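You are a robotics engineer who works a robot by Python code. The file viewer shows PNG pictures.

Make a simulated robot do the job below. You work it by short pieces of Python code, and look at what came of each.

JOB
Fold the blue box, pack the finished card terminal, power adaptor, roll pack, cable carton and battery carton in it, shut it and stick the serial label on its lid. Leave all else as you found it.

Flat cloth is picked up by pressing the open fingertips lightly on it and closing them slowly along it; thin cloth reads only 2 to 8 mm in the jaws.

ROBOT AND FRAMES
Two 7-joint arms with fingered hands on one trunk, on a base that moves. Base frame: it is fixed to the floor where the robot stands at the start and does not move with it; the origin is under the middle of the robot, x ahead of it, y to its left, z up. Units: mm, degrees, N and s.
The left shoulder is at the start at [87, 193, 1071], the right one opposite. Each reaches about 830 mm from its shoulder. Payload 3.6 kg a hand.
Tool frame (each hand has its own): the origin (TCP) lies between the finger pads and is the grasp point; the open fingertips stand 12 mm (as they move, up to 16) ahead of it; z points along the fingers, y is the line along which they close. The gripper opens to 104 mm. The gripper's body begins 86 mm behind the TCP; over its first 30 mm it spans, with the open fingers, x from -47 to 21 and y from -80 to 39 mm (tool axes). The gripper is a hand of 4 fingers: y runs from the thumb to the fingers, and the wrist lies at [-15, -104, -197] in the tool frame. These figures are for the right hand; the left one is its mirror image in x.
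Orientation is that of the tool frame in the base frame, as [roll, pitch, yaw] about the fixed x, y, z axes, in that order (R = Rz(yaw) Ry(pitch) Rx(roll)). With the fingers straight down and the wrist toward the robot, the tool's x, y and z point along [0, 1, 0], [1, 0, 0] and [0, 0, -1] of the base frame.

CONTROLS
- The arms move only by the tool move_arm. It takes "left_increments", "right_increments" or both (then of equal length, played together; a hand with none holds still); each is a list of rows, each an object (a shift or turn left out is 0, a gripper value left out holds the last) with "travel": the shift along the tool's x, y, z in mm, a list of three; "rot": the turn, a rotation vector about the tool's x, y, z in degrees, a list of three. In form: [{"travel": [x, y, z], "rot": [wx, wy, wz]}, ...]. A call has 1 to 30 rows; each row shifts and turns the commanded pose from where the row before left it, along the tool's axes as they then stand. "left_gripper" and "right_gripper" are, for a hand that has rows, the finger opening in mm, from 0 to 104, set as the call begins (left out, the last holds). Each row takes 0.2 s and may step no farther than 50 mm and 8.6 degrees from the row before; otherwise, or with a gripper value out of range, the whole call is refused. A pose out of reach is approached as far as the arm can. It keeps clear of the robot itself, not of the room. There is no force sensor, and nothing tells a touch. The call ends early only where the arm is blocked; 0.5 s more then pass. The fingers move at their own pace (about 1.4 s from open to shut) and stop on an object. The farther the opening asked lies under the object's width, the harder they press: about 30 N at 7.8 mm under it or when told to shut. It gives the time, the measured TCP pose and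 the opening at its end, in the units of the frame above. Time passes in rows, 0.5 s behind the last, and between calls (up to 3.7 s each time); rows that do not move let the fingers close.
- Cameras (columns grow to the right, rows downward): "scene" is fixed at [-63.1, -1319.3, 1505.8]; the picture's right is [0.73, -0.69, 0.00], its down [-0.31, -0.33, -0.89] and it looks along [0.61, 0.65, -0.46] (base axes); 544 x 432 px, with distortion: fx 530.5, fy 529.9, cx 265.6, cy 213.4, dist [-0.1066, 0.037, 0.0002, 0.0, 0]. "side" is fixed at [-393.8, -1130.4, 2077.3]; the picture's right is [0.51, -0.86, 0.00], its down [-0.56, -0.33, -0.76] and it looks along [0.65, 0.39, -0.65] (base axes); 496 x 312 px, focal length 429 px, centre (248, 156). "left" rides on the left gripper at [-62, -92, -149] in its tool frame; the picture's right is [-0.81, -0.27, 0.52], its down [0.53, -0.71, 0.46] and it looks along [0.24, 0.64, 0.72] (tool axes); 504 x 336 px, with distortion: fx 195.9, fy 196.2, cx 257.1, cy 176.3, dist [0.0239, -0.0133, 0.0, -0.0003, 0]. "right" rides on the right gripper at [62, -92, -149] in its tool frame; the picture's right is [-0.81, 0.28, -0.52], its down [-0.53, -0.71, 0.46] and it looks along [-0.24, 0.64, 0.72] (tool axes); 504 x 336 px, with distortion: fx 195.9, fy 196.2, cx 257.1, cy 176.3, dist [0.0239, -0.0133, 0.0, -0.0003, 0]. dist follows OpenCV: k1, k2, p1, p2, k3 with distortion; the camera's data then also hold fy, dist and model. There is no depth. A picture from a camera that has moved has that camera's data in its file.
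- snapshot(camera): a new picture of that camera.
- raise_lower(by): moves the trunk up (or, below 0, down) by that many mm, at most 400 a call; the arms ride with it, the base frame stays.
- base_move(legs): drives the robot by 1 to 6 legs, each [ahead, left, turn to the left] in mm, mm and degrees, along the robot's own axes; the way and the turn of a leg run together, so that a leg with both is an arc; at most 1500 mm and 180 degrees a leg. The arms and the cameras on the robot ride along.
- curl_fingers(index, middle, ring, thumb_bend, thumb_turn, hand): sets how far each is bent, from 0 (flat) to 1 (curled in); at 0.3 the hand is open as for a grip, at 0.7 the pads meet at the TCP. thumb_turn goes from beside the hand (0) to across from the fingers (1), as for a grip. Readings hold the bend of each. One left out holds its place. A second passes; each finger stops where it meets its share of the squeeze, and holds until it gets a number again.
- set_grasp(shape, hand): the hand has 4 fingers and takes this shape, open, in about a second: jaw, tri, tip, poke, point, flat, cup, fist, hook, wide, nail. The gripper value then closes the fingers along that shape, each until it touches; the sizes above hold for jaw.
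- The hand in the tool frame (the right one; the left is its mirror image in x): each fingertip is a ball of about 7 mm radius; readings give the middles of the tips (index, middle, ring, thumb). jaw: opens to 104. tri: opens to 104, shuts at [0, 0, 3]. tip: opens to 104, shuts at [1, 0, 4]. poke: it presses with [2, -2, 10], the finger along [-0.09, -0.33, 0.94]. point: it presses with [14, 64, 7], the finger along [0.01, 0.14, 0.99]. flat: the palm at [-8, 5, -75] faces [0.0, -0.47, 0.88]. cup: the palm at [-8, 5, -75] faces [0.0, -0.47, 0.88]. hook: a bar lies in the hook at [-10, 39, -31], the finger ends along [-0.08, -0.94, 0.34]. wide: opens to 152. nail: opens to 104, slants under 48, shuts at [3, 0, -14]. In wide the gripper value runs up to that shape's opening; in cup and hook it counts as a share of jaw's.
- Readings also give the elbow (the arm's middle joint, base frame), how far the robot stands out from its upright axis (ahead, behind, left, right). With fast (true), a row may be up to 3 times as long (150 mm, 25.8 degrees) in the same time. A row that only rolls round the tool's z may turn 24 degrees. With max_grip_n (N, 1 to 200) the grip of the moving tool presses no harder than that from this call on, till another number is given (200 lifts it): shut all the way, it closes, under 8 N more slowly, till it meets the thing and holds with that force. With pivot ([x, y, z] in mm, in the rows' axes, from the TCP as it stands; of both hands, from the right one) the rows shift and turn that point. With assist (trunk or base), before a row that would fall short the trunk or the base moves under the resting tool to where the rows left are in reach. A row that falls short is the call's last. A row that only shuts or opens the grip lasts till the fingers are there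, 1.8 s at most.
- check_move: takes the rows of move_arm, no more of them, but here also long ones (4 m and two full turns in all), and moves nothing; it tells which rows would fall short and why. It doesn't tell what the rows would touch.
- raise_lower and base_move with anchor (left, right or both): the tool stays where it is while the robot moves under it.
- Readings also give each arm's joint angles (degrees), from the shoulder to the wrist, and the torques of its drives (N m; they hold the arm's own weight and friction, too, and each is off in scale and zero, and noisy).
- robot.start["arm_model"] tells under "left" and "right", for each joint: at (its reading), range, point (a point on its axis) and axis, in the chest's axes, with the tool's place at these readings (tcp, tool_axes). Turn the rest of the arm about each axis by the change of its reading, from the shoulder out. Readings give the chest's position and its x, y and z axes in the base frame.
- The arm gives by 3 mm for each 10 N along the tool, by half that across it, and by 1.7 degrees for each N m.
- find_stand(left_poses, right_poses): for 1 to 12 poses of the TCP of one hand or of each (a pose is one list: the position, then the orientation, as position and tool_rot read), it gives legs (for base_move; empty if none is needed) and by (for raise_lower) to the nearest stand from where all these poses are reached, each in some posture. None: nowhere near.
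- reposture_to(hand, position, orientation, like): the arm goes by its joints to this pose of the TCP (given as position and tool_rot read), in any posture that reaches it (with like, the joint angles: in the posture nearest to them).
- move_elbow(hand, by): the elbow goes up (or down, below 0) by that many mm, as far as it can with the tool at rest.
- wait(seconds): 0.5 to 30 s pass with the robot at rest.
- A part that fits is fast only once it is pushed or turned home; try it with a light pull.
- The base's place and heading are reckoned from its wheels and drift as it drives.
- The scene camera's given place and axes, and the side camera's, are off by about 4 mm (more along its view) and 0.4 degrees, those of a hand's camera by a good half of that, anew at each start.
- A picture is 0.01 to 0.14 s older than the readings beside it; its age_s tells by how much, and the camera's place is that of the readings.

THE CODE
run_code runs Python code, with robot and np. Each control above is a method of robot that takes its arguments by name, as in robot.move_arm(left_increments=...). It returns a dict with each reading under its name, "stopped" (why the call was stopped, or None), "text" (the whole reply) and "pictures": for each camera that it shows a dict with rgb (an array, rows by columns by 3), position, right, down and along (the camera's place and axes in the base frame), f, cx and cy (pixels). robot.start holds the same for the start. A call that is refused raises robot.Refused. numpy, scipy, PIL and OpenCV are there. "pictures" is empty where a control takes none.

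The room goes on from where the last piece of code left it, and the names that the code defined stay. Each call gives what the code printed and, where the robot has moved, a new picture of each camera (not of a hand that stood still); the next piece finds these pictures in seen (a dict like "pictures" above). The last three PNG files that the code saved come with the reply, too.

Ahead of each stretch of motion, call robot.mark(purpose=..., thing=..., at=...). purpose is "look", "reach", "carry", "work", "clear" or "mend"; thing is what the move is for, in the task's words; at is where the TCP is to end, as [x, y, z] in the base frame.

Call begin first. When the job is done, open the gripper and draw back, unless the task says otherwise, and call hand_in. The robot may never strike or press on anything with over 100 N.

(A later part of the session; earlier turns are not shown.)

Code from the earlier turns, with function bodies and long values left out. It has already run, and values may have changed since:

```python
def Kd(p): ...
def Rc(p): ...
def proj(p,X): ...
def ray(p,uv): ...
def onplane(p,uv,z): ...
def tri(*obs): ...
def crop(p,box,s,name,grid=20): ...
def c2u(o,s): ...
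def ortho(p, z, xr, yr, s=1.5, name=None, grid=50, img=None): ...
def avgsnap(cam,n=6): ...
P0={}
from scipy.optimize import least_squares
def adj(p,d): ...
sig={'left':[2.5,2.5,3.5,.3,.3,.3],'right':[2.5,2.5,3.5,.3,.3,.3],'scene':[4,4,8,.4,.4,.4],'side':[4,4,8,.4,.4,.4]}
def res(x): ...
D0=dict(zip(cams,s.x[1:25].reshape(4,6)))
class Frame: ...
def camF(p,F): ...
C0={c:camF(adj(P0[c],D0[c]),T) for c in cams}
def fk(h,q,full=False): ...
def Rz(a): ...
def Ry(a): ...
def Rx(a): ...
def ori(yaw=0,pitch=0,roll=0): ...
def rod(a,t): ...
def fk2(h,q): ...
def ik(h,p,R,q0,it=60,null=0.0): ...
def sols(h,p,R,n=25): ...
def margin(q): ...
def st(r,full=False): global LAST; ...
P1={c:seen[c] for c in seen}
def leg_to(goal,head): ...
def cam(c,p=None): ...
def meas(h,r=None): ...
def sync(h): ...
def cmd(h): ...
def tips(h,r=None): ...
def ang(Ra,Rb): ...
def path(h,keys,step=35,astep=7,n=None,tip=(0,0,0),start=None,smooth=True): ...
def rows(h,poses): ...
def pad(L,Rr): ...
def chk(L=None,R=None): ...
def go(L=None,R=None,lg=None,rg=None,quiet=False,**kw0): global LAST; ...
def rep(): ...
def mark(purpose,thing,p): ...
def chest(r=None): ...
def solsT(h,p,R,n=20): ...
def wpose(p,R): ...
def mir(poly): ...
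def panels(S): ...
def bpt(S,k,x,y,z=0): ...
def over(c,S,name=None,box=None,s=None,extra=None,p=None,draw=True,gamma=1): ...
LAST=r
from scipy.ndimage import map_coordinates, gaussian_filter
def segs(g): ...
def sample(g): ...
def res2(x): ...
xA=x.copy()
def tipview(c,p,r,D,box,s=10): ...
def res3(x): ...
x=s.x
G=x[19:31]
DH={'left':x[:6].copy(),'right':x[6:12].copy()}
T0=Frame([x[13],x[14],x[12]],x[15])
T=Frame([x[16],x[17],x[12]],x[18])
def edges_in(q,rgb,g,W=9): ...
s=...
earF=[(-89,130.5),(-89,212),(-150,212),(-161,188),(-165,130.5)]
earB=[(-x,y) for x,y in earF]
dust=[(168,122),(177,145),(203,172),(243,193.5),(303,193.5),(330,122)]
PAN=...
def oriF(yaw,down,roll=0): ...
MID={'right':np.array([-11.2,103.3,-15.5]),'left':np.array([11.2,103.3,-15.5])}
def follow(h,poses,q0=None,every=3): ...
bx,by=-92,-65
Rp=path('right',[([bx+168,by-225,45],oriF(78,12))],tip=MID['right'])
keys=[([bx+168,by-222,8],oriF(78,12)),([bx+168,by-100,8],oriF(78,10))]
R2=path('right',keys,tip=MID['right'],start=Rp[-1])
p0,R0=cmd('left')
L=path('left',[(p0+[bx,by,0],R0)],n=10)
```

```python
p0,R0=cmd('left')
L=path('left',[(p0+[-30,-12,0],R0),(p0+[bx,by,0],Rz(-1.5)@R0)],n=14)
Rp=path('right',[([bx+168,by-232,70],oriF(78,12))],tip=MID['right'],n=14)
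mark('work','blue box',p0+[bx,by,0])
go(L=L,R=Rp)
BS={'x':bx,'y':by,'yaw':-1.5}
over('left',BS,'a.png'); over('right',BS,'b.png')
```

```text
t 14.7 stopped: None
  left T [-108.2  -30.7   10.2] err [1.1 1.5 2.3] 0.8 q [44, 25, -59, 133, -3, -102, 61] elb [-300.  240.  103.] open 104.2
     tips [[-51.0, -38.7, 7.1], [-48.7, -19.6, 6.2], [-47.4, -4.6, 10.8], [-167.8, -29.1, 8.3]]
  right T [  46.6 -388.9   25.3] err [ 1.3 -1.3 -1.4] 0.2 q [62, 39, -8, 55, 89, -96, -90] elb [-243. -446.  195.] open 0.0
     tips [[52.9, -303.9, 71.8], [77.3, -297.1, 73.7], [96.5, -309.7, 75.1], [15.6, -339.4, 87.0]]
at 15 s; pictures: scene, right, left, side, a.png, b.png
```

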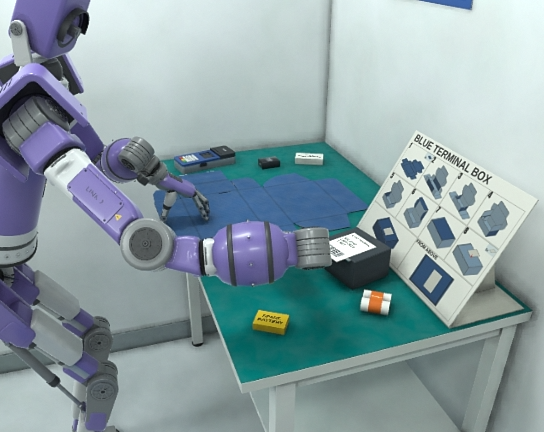

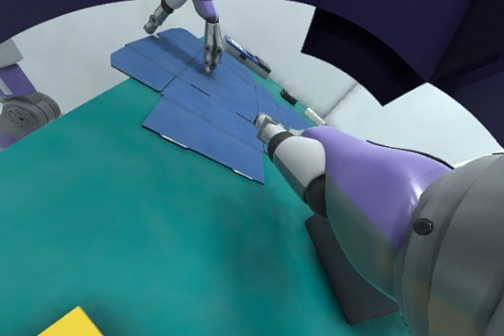

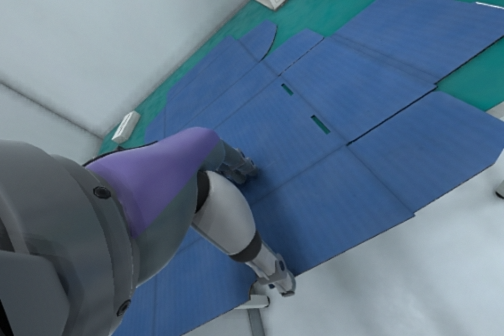

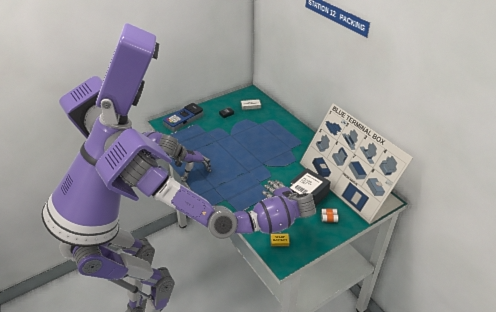

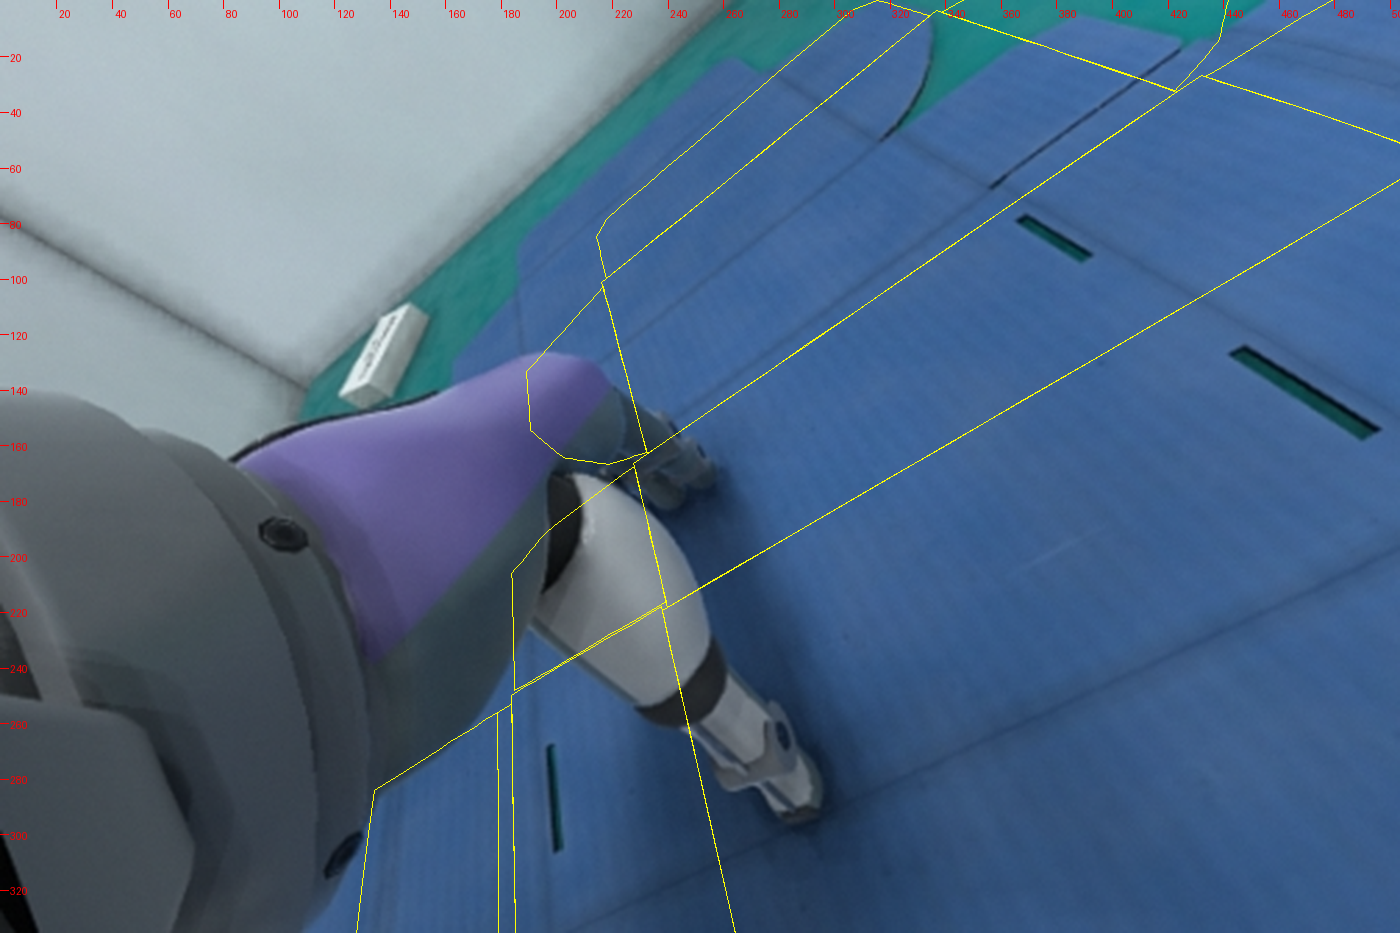

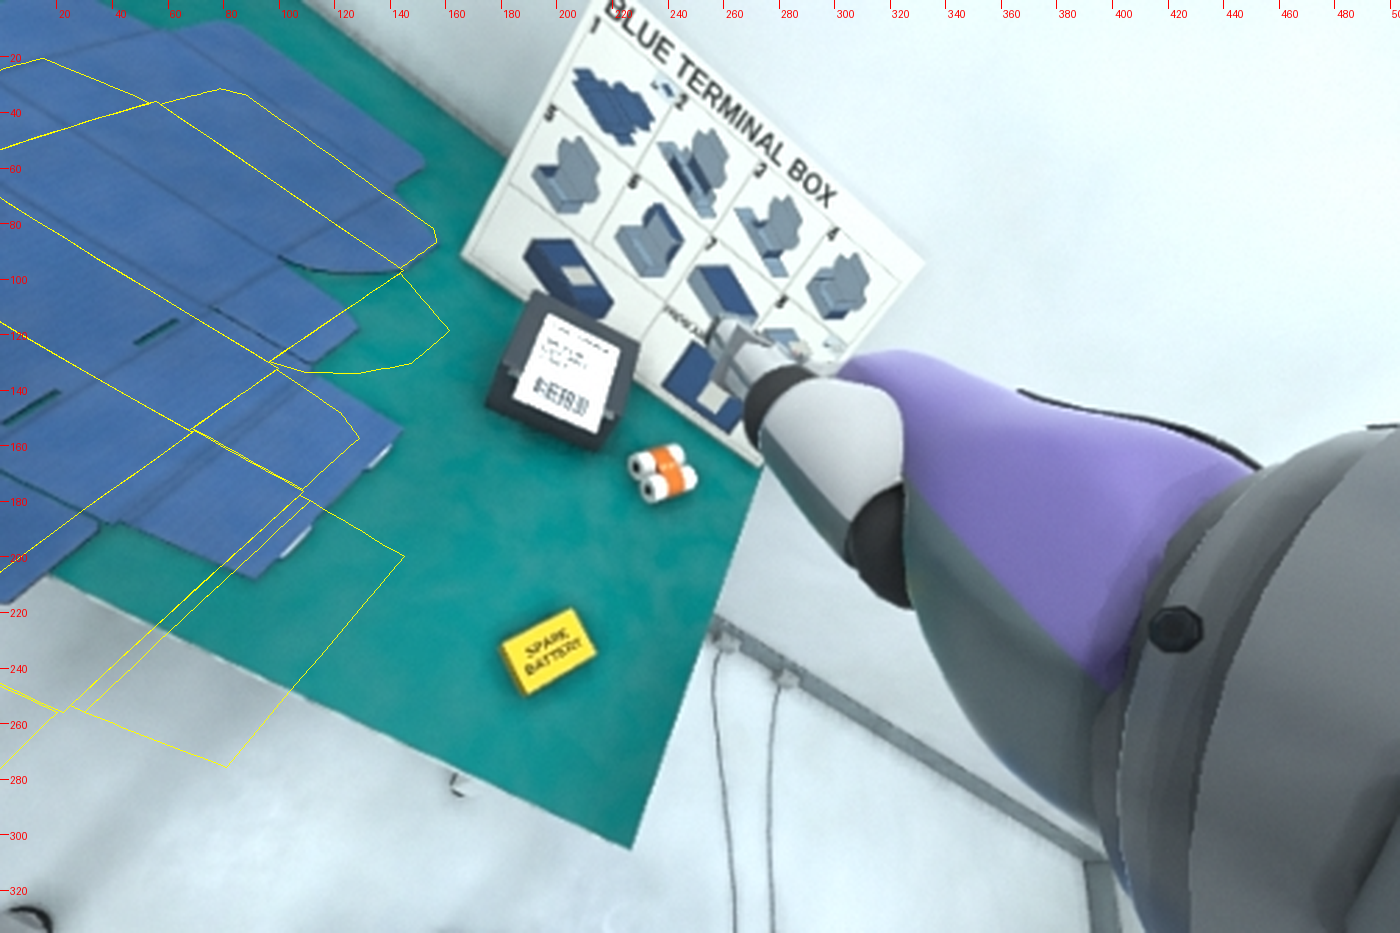

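```python
def cam(c,p=None):
    if p is None: p=robot.snapshot(camera=c)['pictures'][c]
    if c in('scene','side'):
        q=dict(C0[c]); q['rgb']=p['rgb']; return q
    return camF(adj(p,DH[c]),T)
mark('reach','blue box',[-68,0,8])
r=robot.curl_fingers(thumb_turn=0.05,hand='left'); LAST=r; print(r['left_fingertips'],r['left_bend'])
BS={}
over('left',BS,'a.png')
RING={'right':np.array([-32.5,93.6,-21.4]),'left':np.array([32.5,93.6,-21.4])}
IDX={'right':np.array([11.4,94.4,-21.2]),'left':np.array([-11.4,94.4,-21.2])}
Rp=path('right',[([-150,-235,60],oriF(60,8)),([-190,-185,10],oriF(55,2)),([-175,-160,-17],oriF(55,0)),([-139,-115,-17],oriF(55,0))],tip=RING['right'],step=32)
def arcF(a,r): a=np.radians(a); return [-86.5-r*np.cos(a)-9*np.sin(a),-112,r*np.sin(a)-9*np.cos(a)]
R2=path('right',[(arcF(a,53+a/25),oriF(55,a*.12)) for a in (10,30,50,70,90,112)],tip=RING['right'],start=Rp[-1],step=12)
follow('right',Rp+R2); chk(R=Rp+R2); print(len(Rp),len(R2))
```

```text
[[-6.6, 57.4, 3.1], [11.0, 58.3, 3.8], [27.6, 60.2, -0.6], [-59.6, -58.2, -12.9]] [0.3, 0.3, 0.3, 0.33, 0.64]
    0 [   6. -383.   26.] [49, 43, -3, 71, 94, -91, -83] [-297. -465.  173.] 
    3 [ -97. -356.   21.] [15, 47, 13, 102, 100, -78, -73] [-426. -485.  163.] 
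    6 [-178. -316.   14.] [-9, 39, 25, 121, 96, -70, -70] [-527. -458.  165.] 
    9 [-241. -266.  -10.] [-23, 25, 25, 130, 91, -63, -76] [-606. -394.  171.] 
    12 [-243. -201.  -80.] [-20, 14, 12, 119, 88, -56, -91] [-608. -334.  143.] 
    15 [-209. -154.  -68.] [-14, 13, 3, 123, 75, -52, -78] [-584. -326.  122.] 
    18 [-207. -157.  -32.] [-14, 16, 3, 132, 66, -55, -64] [-582. -339.  125.] 
    21 [-188. -160.   -3.] [-8, 18, 3, 138, 58, -62, -50] [-553. -352.  112.] 
    24 [-159. -162.   11.] [1, 21, 0, 137, 53, -69, -40] [-507. -363.   96.] 
    25 [-149. -163.   12.] [5, 21, -1, 137, 52, -70, -37] [-490. -367.   92.] 
check: every row is in reach
15 11
at 16 s; pictures: scene, left, side, a.png
```

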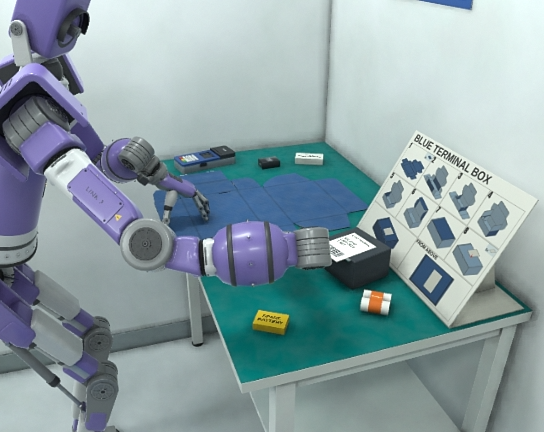

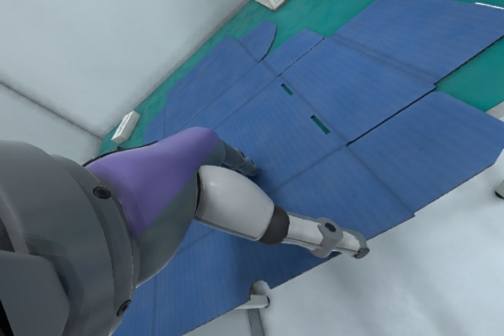

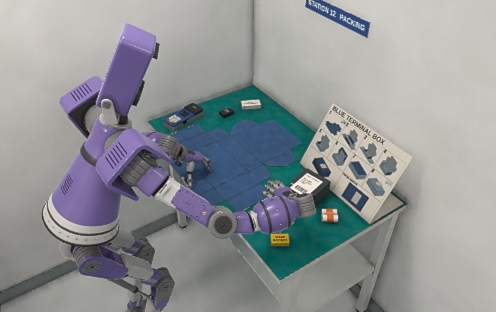

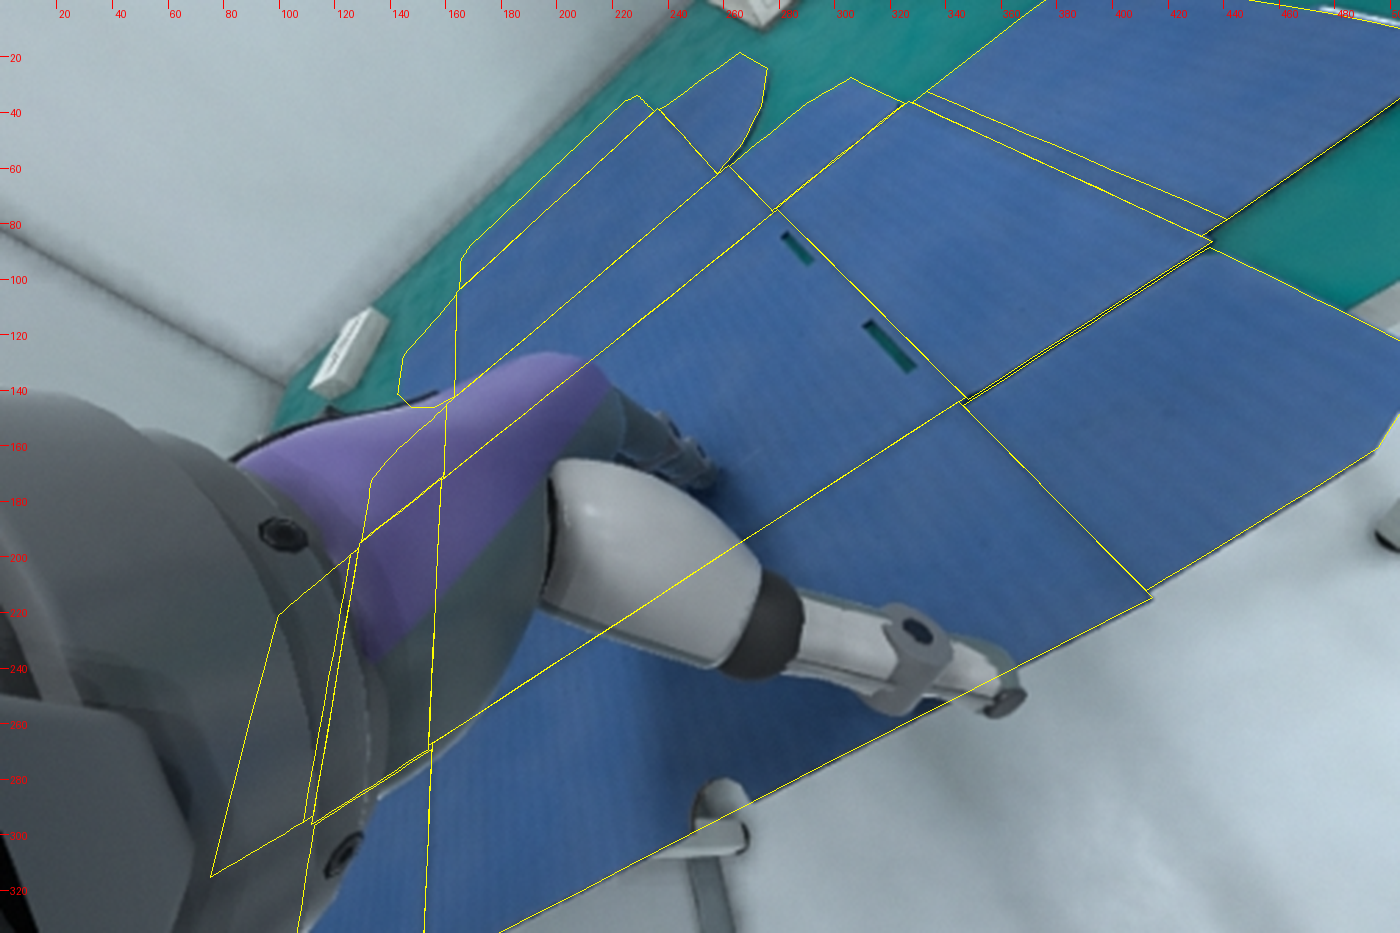

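```python
Rp=path('right',[([-140,-245,62],oriF(66,8)),([-188,-195,12],oriF(62,2)),([-172,-165,-17],oriF(62,0)),([-139,-115,-17],oriF(62,0))],tip=RING['right'],step=32)
LT=np.array([2,58,3.5])
L=path('left',[([-38,-15,20],ori(-5,-1)),([5,25,20],ori(-15,-1)),([8,28,2.5],ori(-15,-1))],tip=LT,n=len(Rp))
chk(L=L,R=Rp)
mark('reach','blue box',Rp[-1][0])
go(L=L,R=Rp); print(LAST['left_fingertips'],LAST['left_bend'])
```

```text
check: every row is in reach
t 19.5 stopped: None
  left T [-46.8  40.1  11.3] err [ 1.7 -1.   4.2] 1.1 q [47, 41, -47, 128, 19, -80, 45] elb [-298.  317.  149.] open 140.2
     tips [[7.0, 19.0, 8.2], [7.9, 35.3, 6.7], [18.5, 51.3, 12.1], [-104.5, -55.8, 84.2]]
  right T [-199.5 -165.5  -78.5] err [ 2.3 -1.6  1.3] 0.3 q [-8, 13, 6, 117, 79, -62, -83] elb [-556. -329.  108.] open 0.0
     tips [[-174.9, -96.3, -16.7], [-149.8, -95.6, -12.0], [-135.1, -114.1, -13.1], [-221.7, -121.1, -9.6]]
[[-6.6, 57.4, 3.1], [9.4, 54.0, 4.7], [27.6, 60.2, -0.6], [-107.3, -31.0, -73.4]] [0.3, 0.34, 0.3, 0.28, 0.06]
at 20 s; pictures: scene, right, left, side
```

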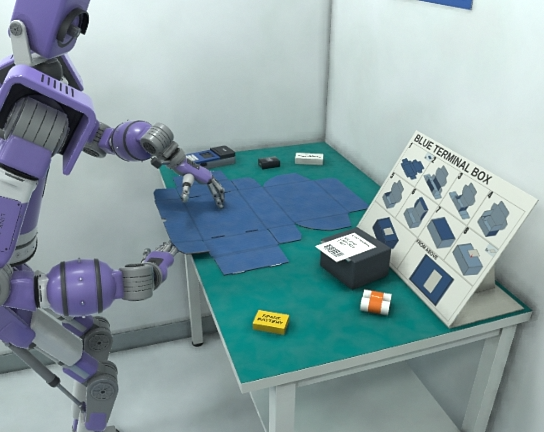

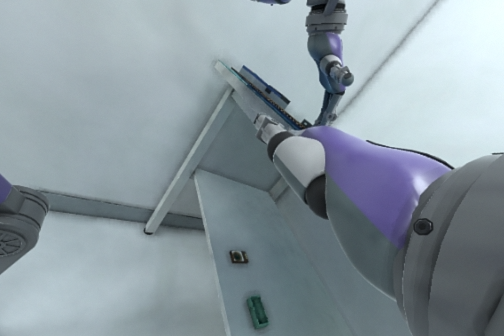

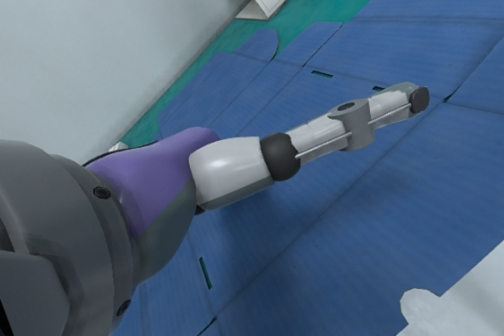

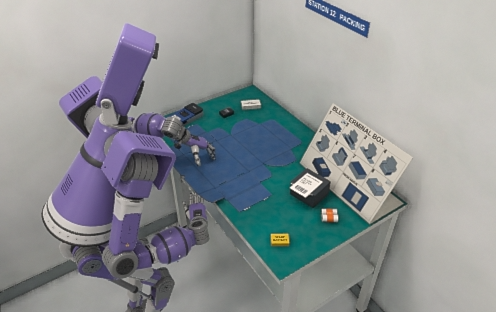

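```python
def arcF(a,r): a=np.radians(a); return [-88.5-r*np.cos(a)-9*np.sin(a),-113,r*np.sin(a)-9*np.cos(a)]
R2=path('right',[(arcF(a,52+a/20),oriF(62,a*.12)) for a in (10,30,50,70,90,113)],tip=RING['right'],step=12)
L=path('left',[([8,28,4],ori(-15,-15))],tip=LT,n=4)
mark('work','blue box',R2[-1][0])
go(L=L,R=R2)
over('scene',{'F':110},'a.png',box=(100,130,320,290))
over('left',{'F':110},'b.png')
```

```text
t 22.2 stopped: None
  left T [-43.4  38.3  26.1] err [ 2.3 -2.   3.7] 0.8 q [57, 36, -46, 120, 35, -94, 41] elb [-250.  294.  156.] open 140.2
     tips [[7.9, 17.7, 9.0], [11.7, 33.4, 7.7], [20.2, 49.8, 11.9], [-82.9, -62.2, 104.8]]
  right T [-143.2 -174.2   14. ] err [-0.2 -1.1  1.4] 0.2 q [9, 20, 2, 133, 59, -78, -45] elb [-468. -362.   85.] open 0.0
     tips [[-112.9, -94.1, 57.3], [-87.4, -92.8, 59.0], [-70.8, -111.7, 63.8], [-158.4, -116.4, 74.4]]
at 22 s; pictures: scene, right, left, side, a.png, b.png
```

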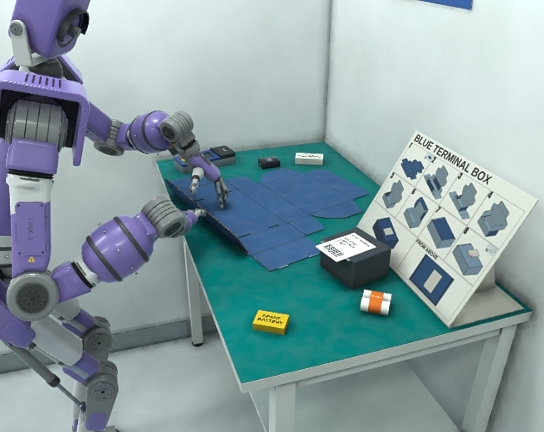

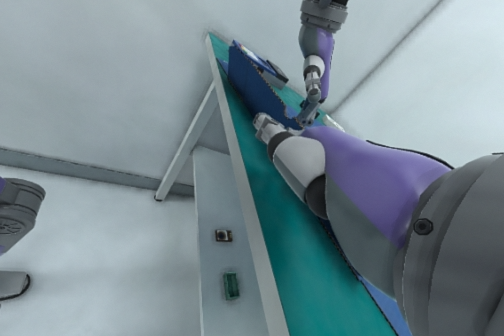

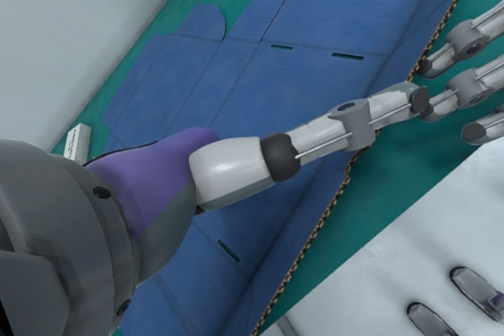

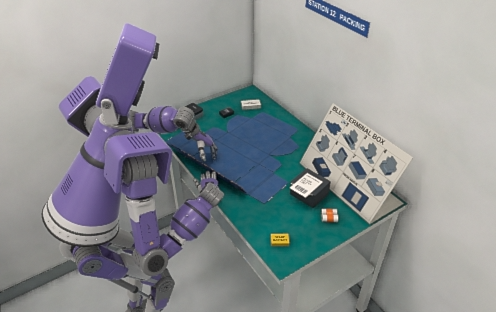

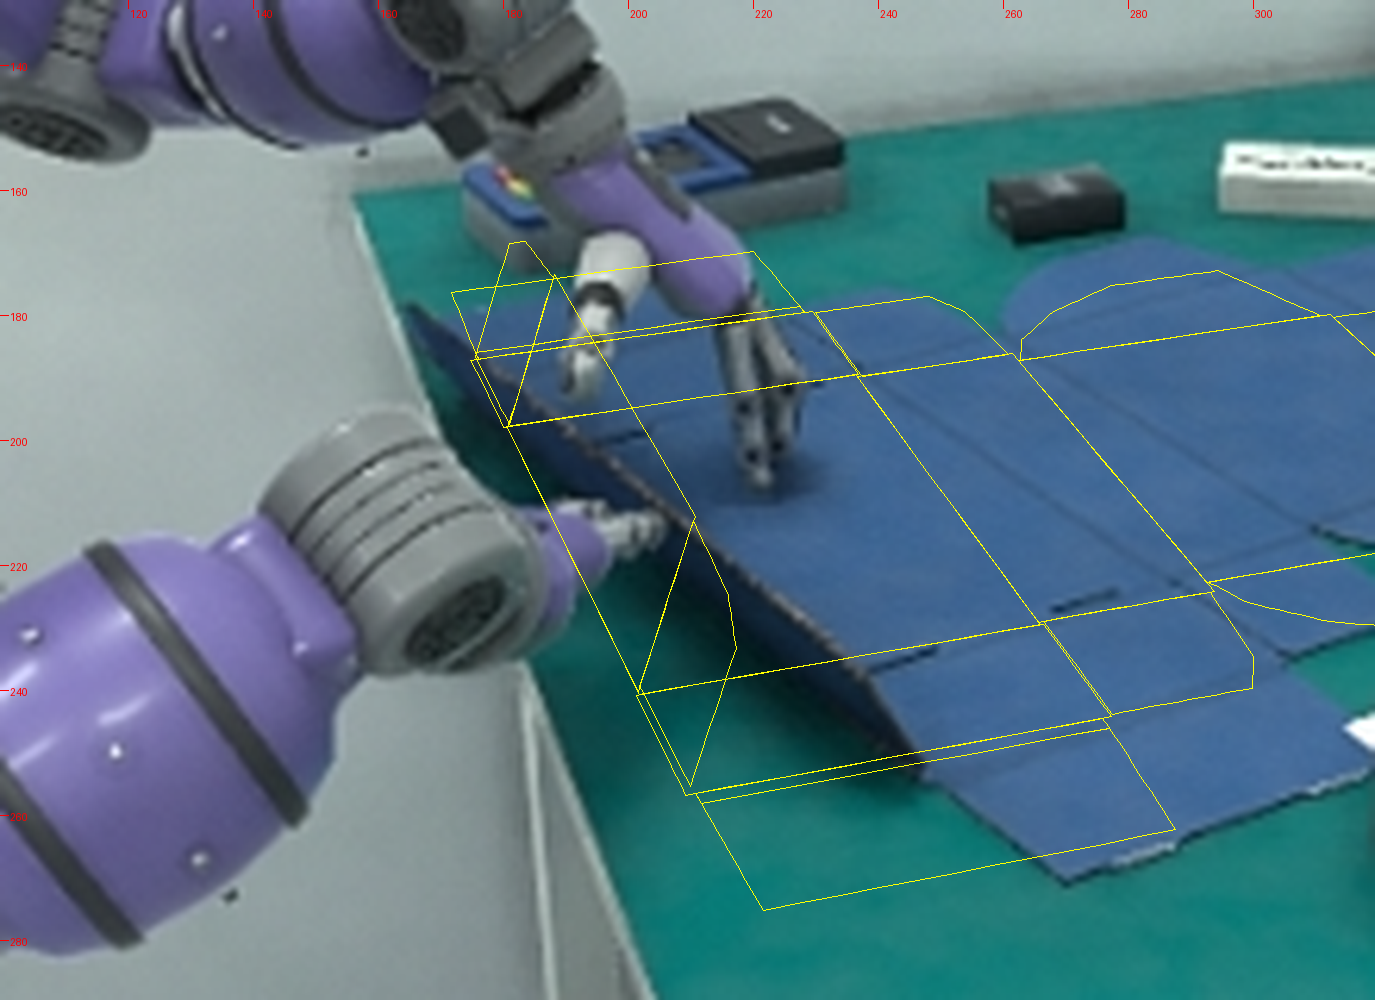

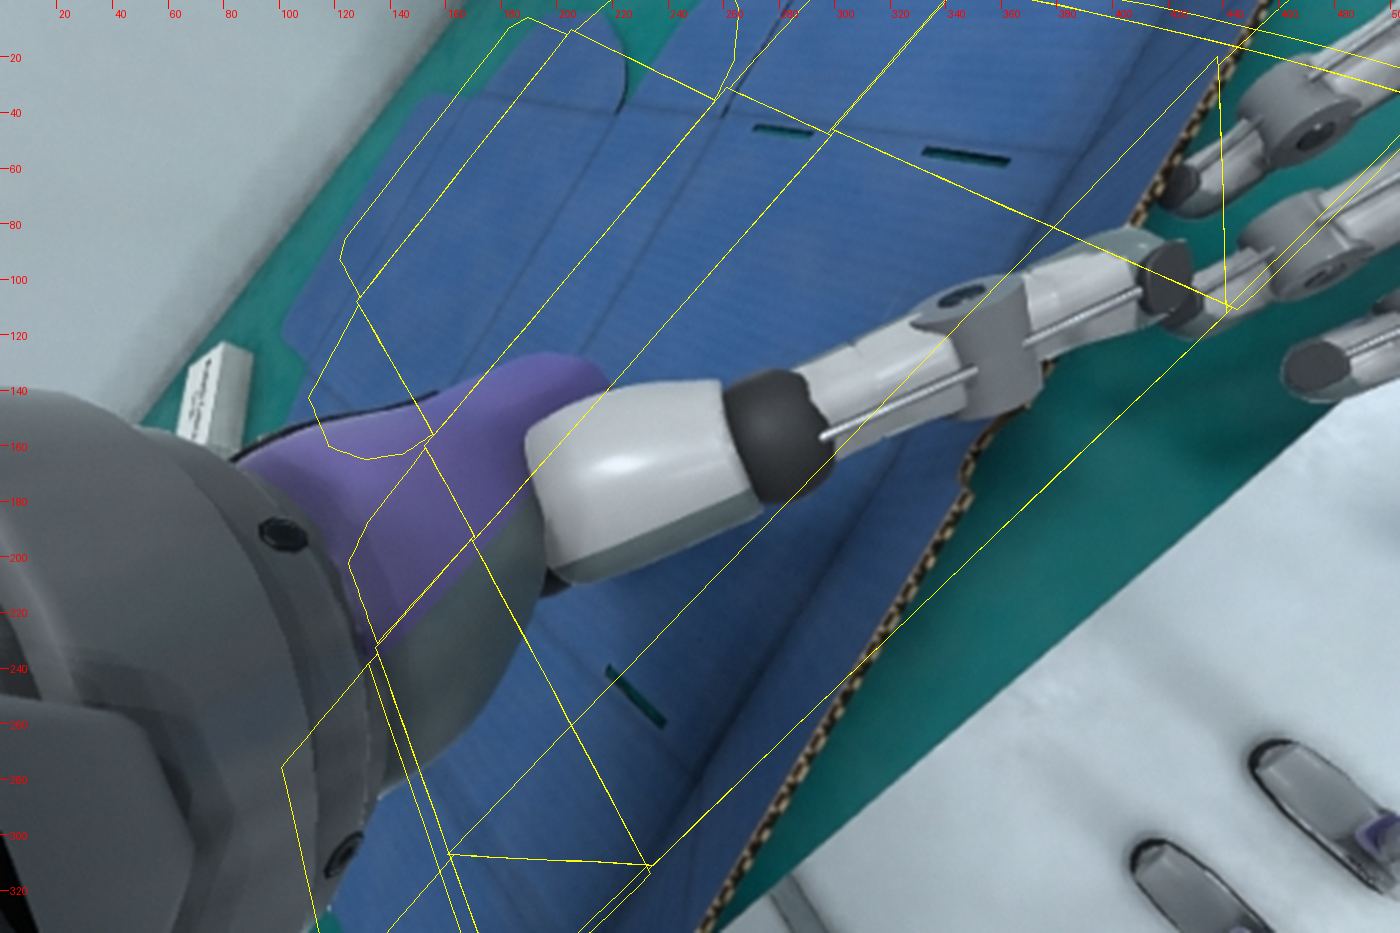

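```python
def fitS(S,free,obs,prior=None,verbose=True):
    "obs: (camera dict, panel, (x,y), (u,v)) points, or (camera, panel, ((x,y),(x,y)), (u,v)) for a point on a line"
    def rs(v):
        Q=dict(S); Q.update(zip(free,v)); X=panels(Q); r=[]
        for q,k,xy,uv in obs:
            R,t=X[k]
            if np.ndim(xy)==1: r+=list(proj(q,R@np.array([*xy,0.])[:3]+t)[0]-uv)
            else:
                V=np.array([[*a,0.][:3] for a in xy])@R.T+t; n=np.cross(V[0]-q['position'],V[1]-q['position']); r.append(ray(q,uv)[0]@n/np.linalg.norm(n)*q['f'])
        return np.r_[r,[(Q[k]-S.get(k,0))/100 for k in free]]
    s=least_squares(rs,[S.get(k,0) for k in free],loss='soft_l1'); Q=dict(S); Q.update({k:round(float(v),1) for k,v in zip(free,s.x)})
    if verbose: print(Q,'res',np.round(s.fun[:-len(free)],1).tolist())
    return Q
ql=cam('left'); qs=cam('scene'); qd=cam('side')
cL=c2u((0,0),1400/504); cS=c2u((100,130),6.25)
obs=[(ql,'base',(45.8,-126.8),cL(783,130)),(ql,'base',(-45.8,-126.8),cL(966,156)),(ql,'base',(-45.8,126.8),cL(636,695)),
(qs,'IR',(-81,-300.4),cS(1065,882)),(qs,'base',(45.8,-126.8),cS(1085,600)),(ql,'F',((-167,-100),(-167,100)),cL(800,780)),(ql,'F',((-167,-100),(-167,100)),cL(1150,200))]
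BS=fitS({'yaw':20,'F':60},['x','y','yaw','F'],obs)
over('scene',BS,'a.png',box=(140,130,420,310)); over('side',BS,'b.png',box=(140,90,340,230))
ortho(qd,0,(-200,550),(-750,520),1.2,'c.png',grid=50)
```

```text
{'yaw': 13.7, 'F': 61.4, 'x': 37.7, 'y': -10.7} res [0.2, 0.3, -0.0, 0.0, -0.0, 0.4, 0.9, 0.4, 0.7, 0.7, -0.4, 0.5]
at 22 s; pictures: a.png, b.png, c.png
```

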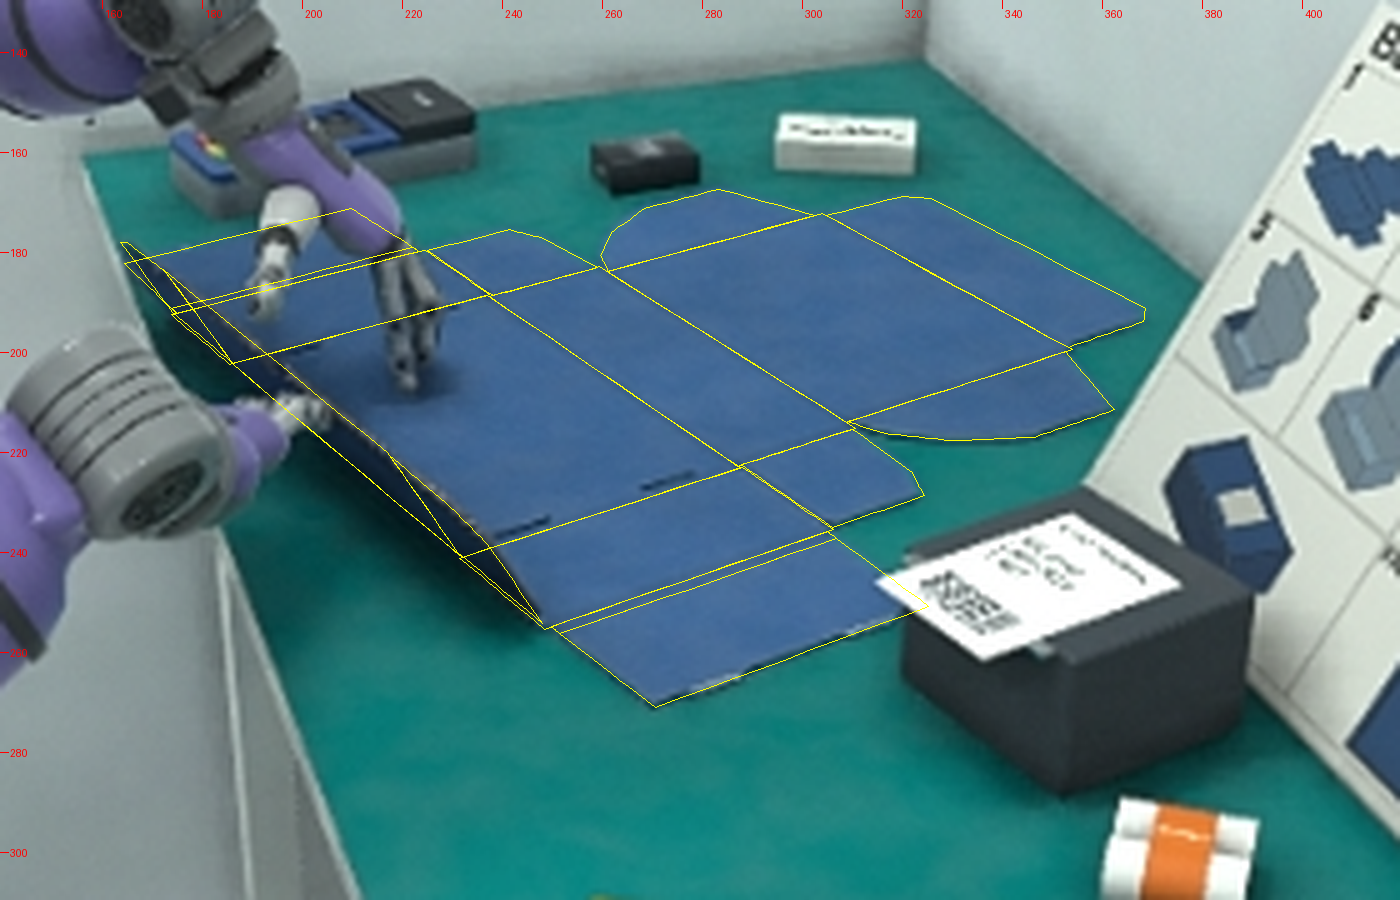

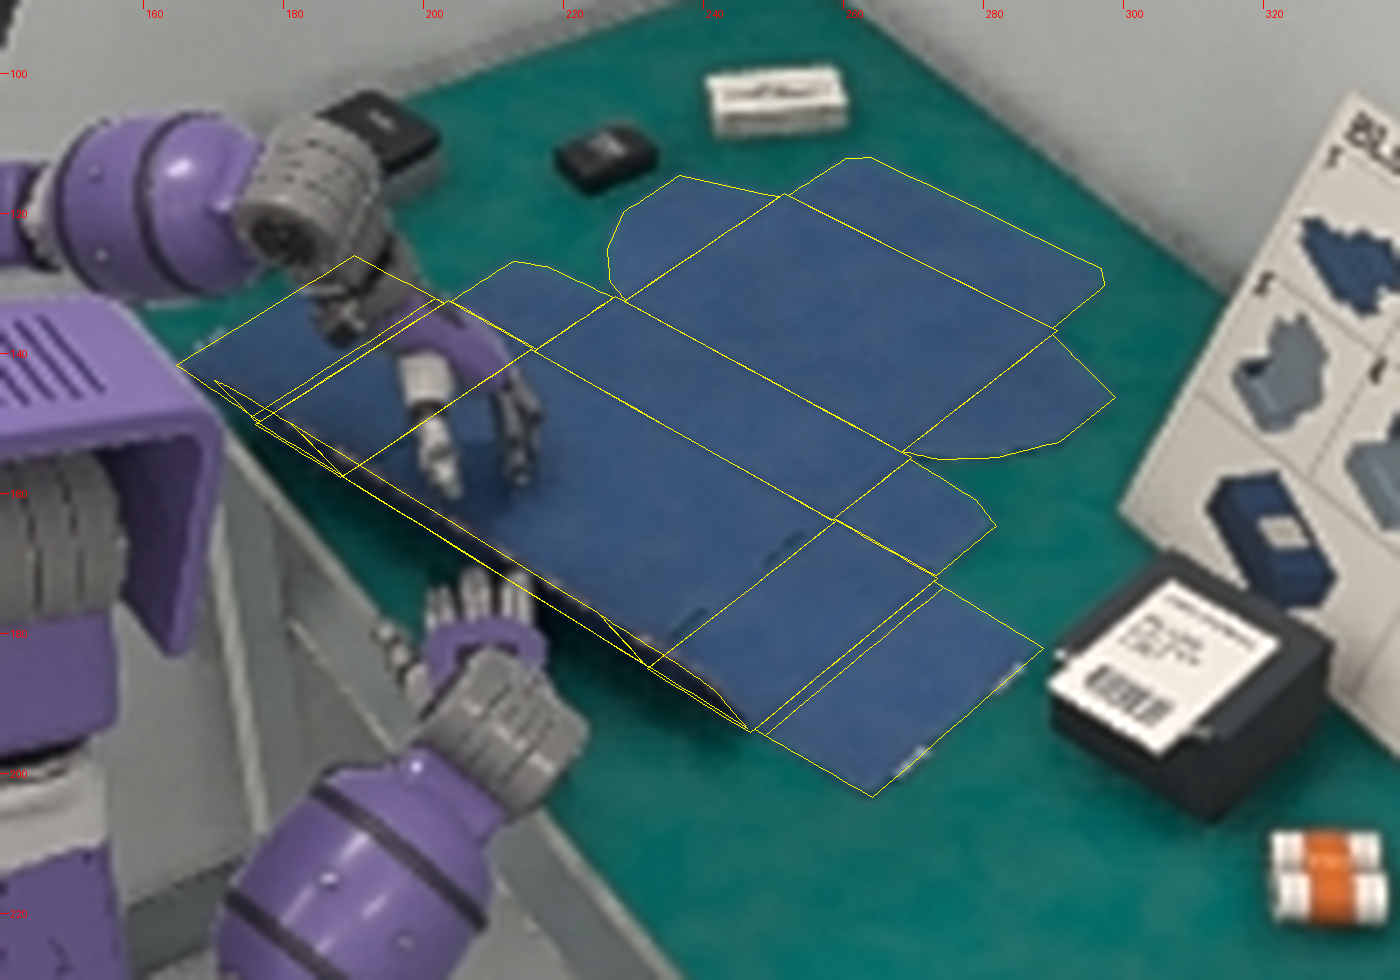

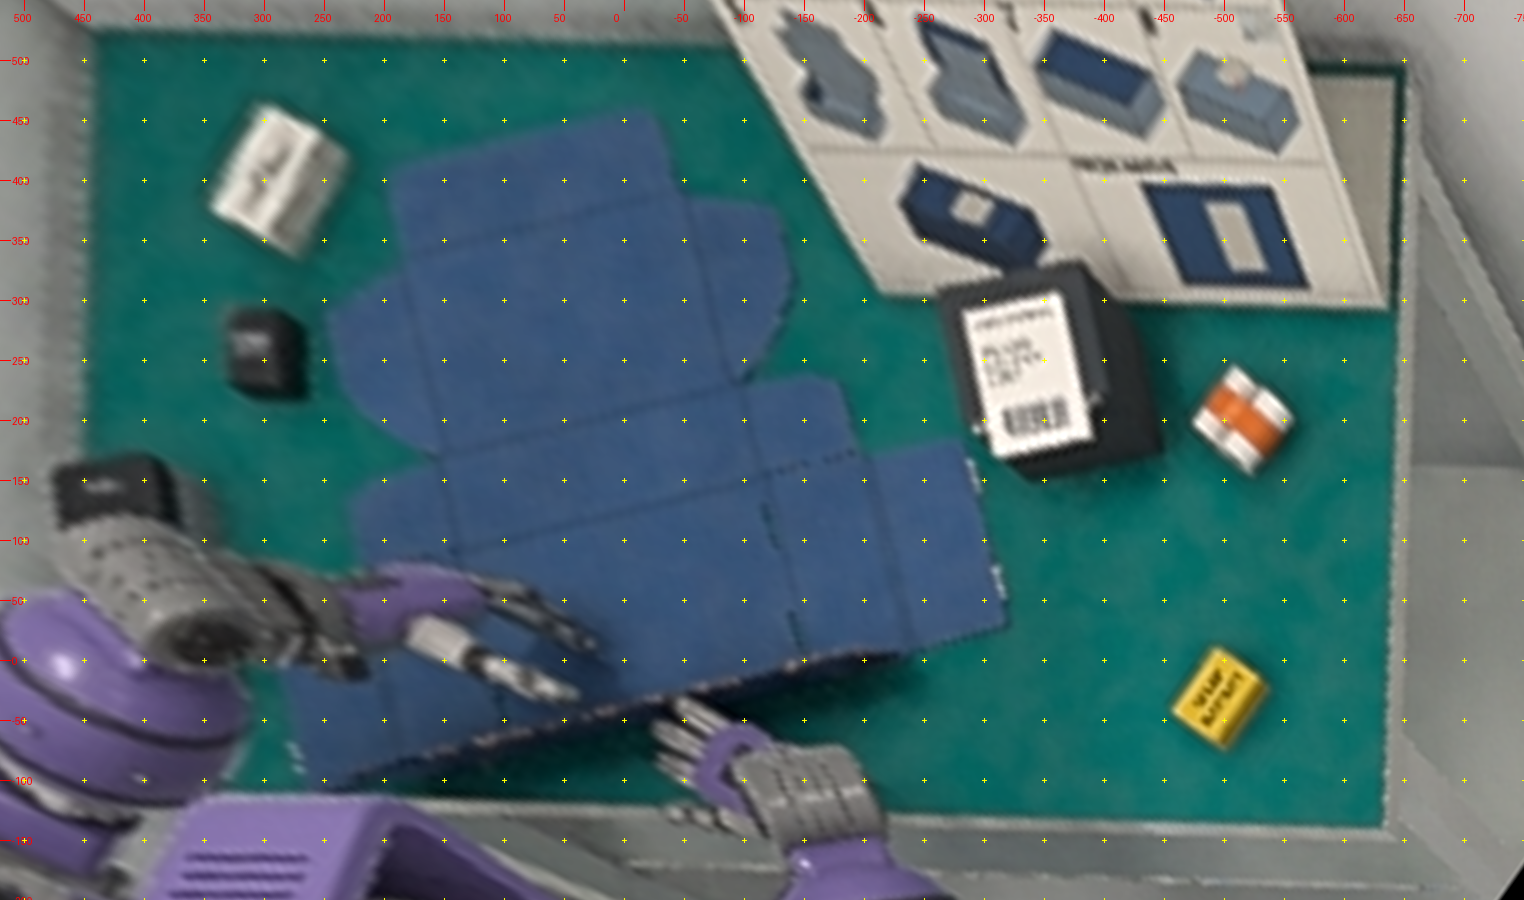

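```python
for k in LAST:
    if k.startswith(('left','right')): print(k,LAST[k])
ql=cam('left'); over('left',BS,'a.png',box=(330,0,504,160),draw=False); over('right',BS,'b.png',box=(200,20,400,170))
```

```text
left_position [728.4, -229.6, 849.7]
left_tool_rot [-165.8, 0.0, 51.2]
left_opening 140.2
left_shape fingers
left_bend [0.3, 0.31, 0.3, 0.29, 0.06]
left_fingertips [[-6.6, 57.4, 3.1], [9.6, 57.4, 4.4], [27.6, 60.2, -0.6], [-107.3, -31.0, -73.4]]
left_joint angles [57.2, 35.5, -46.1, 120.3, 34.7, -93.8, 40.8]
left_joint torques [7.02, 2.59, 4.42, 3.22, 0.56, -0.41, -0.09]
left_elbow [642.7, 87.4, 979.5]
right_position [551.4, -383.8, 837.6]
right_tool_rot [165.7, 0.0, 128.1]
right_opening 0.0
right_shape flat
right_bend [0.01, 0.0, 0.0, 0.7, 0.0]
right_fingertips [[11.0, 93.0, -21.0], [-10.8, 106.2, -19.4], [-34.4, 98.8, -26.3], [40.6, 57.4, -47.7]]
right_joint angles [8.8, 20.2, 2.3, 132.9, 59.2, -78.0, -45.0]
right_joint torques [4.28, 2.18, 2.44, 7.96, 0.66, 1.44, 0.03]
right_elbow [178.4, -424.2, 908.4]
left joints allow a turn about the tool's z of [210.0, -120.0]
right joints allow a turn about the tool's z of [40.0, -250.0]
at 22 s; pictures: a.png, b.png
```

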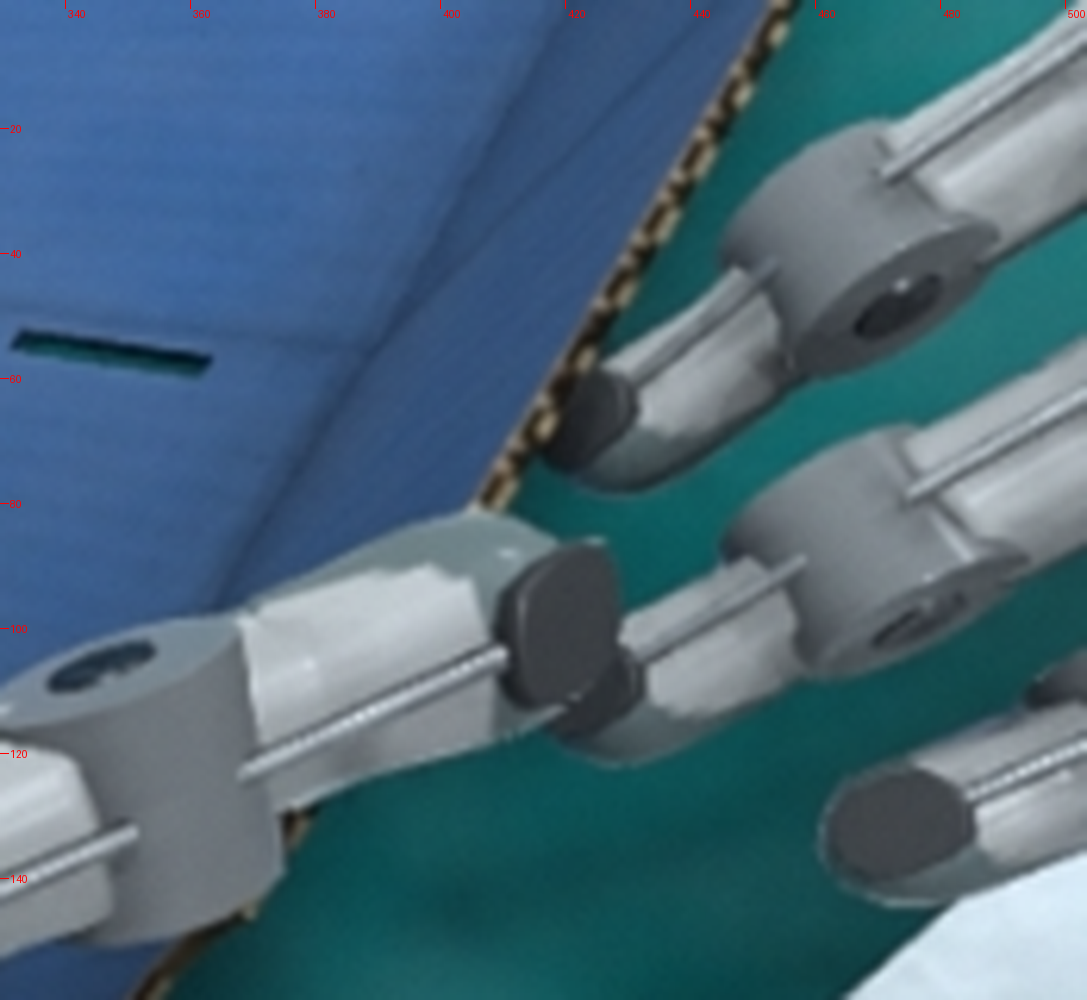

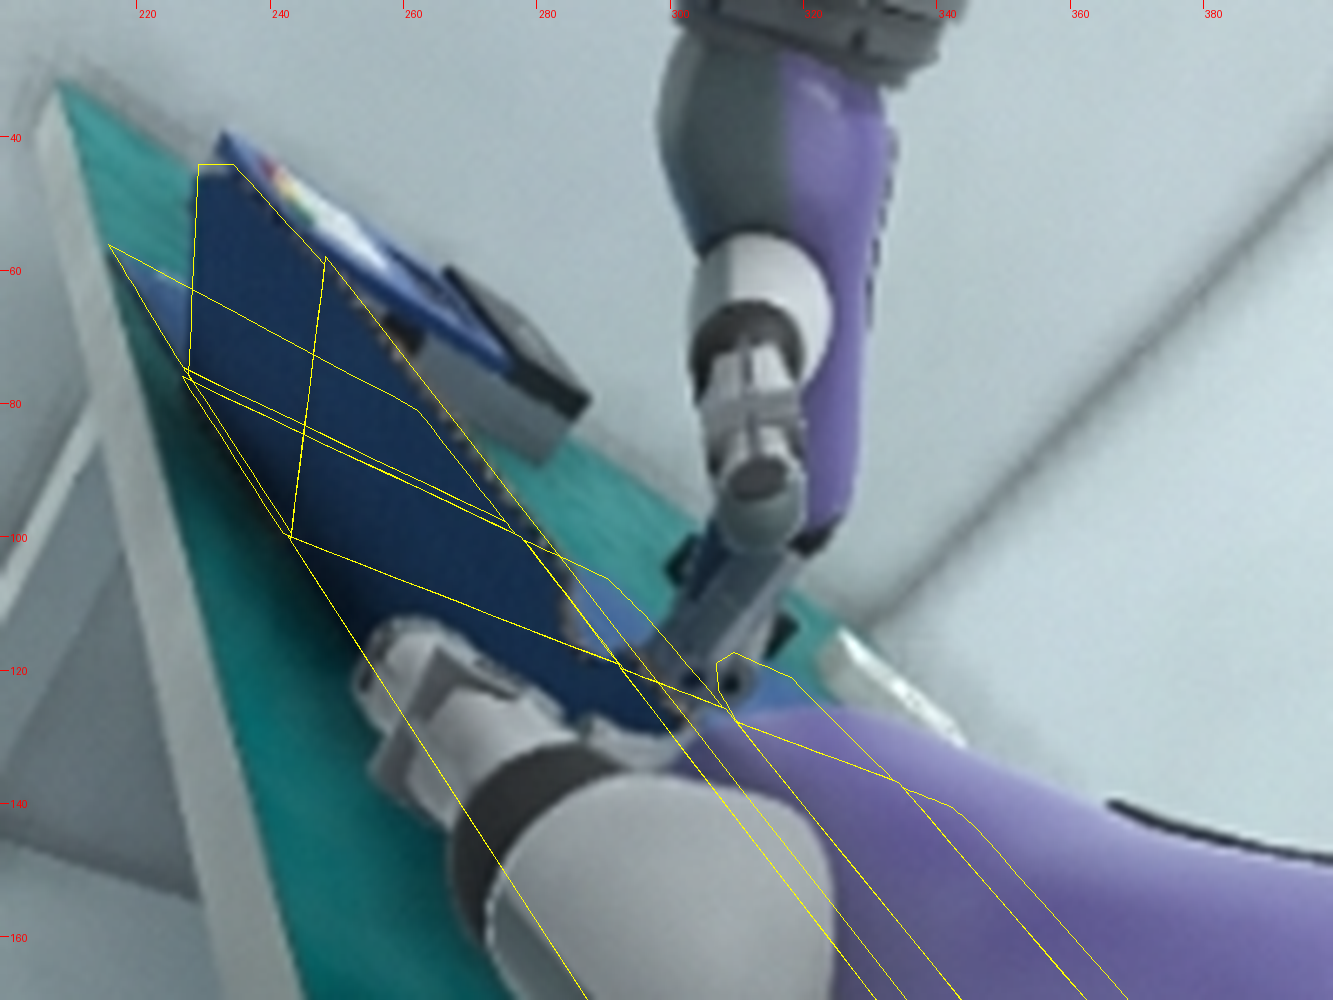

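```python
def BF(S=None):
    S=S or BS; return Frame([S.get('x',0),S.get('y',0),0],S.get('yaw',0))
B=BF()
p0,R0=cmd('left')
L=path('left',[(p0+[15,0,55],ori(-30,-8)),(B.w([-12,15,85]),ori(B.th-90,0))],n=11)
Rp=path('right',[(B.w([-160,-62,38]),oriF(50,10))],tip=RING['right'],n=5)
chk(L=L,R=Rp); follow('left',L+path('left',[(B.w([-12,15,-5]),ori(B.th-90,0))],start=L[-1]))
mark('mend','blue box',L[-1][0])
go(L=L,R=Rp,lg=104)
r=robot.set_grasp(shape='wide',hand='left'); LAST=r; print(r['left_fingertips'],r['left_bend'],r['left_opening'])
over('left',BS,'a.png'); over('scene',BS,'b.png',box=(140,130,420,310))
```

```text
check: every row is in reach
    0 [-41.  40.  47.] [60, 38, -46, 122, 39, -93, 37] [-246.  302.  170.] 
    3 [-24.  39.  80.] [65, 43, -46, 122, 50, -83, 22] [-239.  324.  198.] 
    6 [-6. 29. 83.] [69, 43, -47, 114, 62, -75, 1] [-227.  324.  210.] 
    9 [15.  9. 85.] [74, 39, -50, 104, 74, -73, -21] [-205.  306.  216.] 
    12 [22.  1. 25.] [71, 36, -53, 95, 75, -67, -34] [-208.  292.  198.] 
    13 [22.  1. -5.] [69, 35, -54, 92, 75, -64, -37] [-214.  287.  188.] 
t 25.0 stopped: None
  left T [22.9  0.3 85. ] err [ 0.4 -0.7 -0. ] 0.5 q [71, 33, -44, 99, 74, -78, -30] elb [-197.  283.  200.] open 98.7
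     tips [[29.9, -57.0, 81.8], [47.3, -53.9, 80.9], [63.9, -51.7, 85.2], [8.6, 58.2, 83.2]]
  right T [-179.4 -151.   -11.2] err [1.5 0.  0. ] 0.1 q [-7, 11, 1, 138, 48, -64, -47] elb [-556. -315.   99.] open 0.0
     tips [[-134.3, -80.8, 37.6], [-110.0, -85.2, 39.9], [-99.2, -107.0, 40.6], [-184.8, -94.3, 51.8]]
[[-6.1, 82.3, -13.6], [11.0, 81.8, -12.2], [28.0, 80.5, -14.3], [-0.4, -82.8, -14.1]] [0.14, 0.17, 0.16, 0.0, 1.0] 150.4
at 26 s; pictures: scene, right, left, side, a.png, b.png
```

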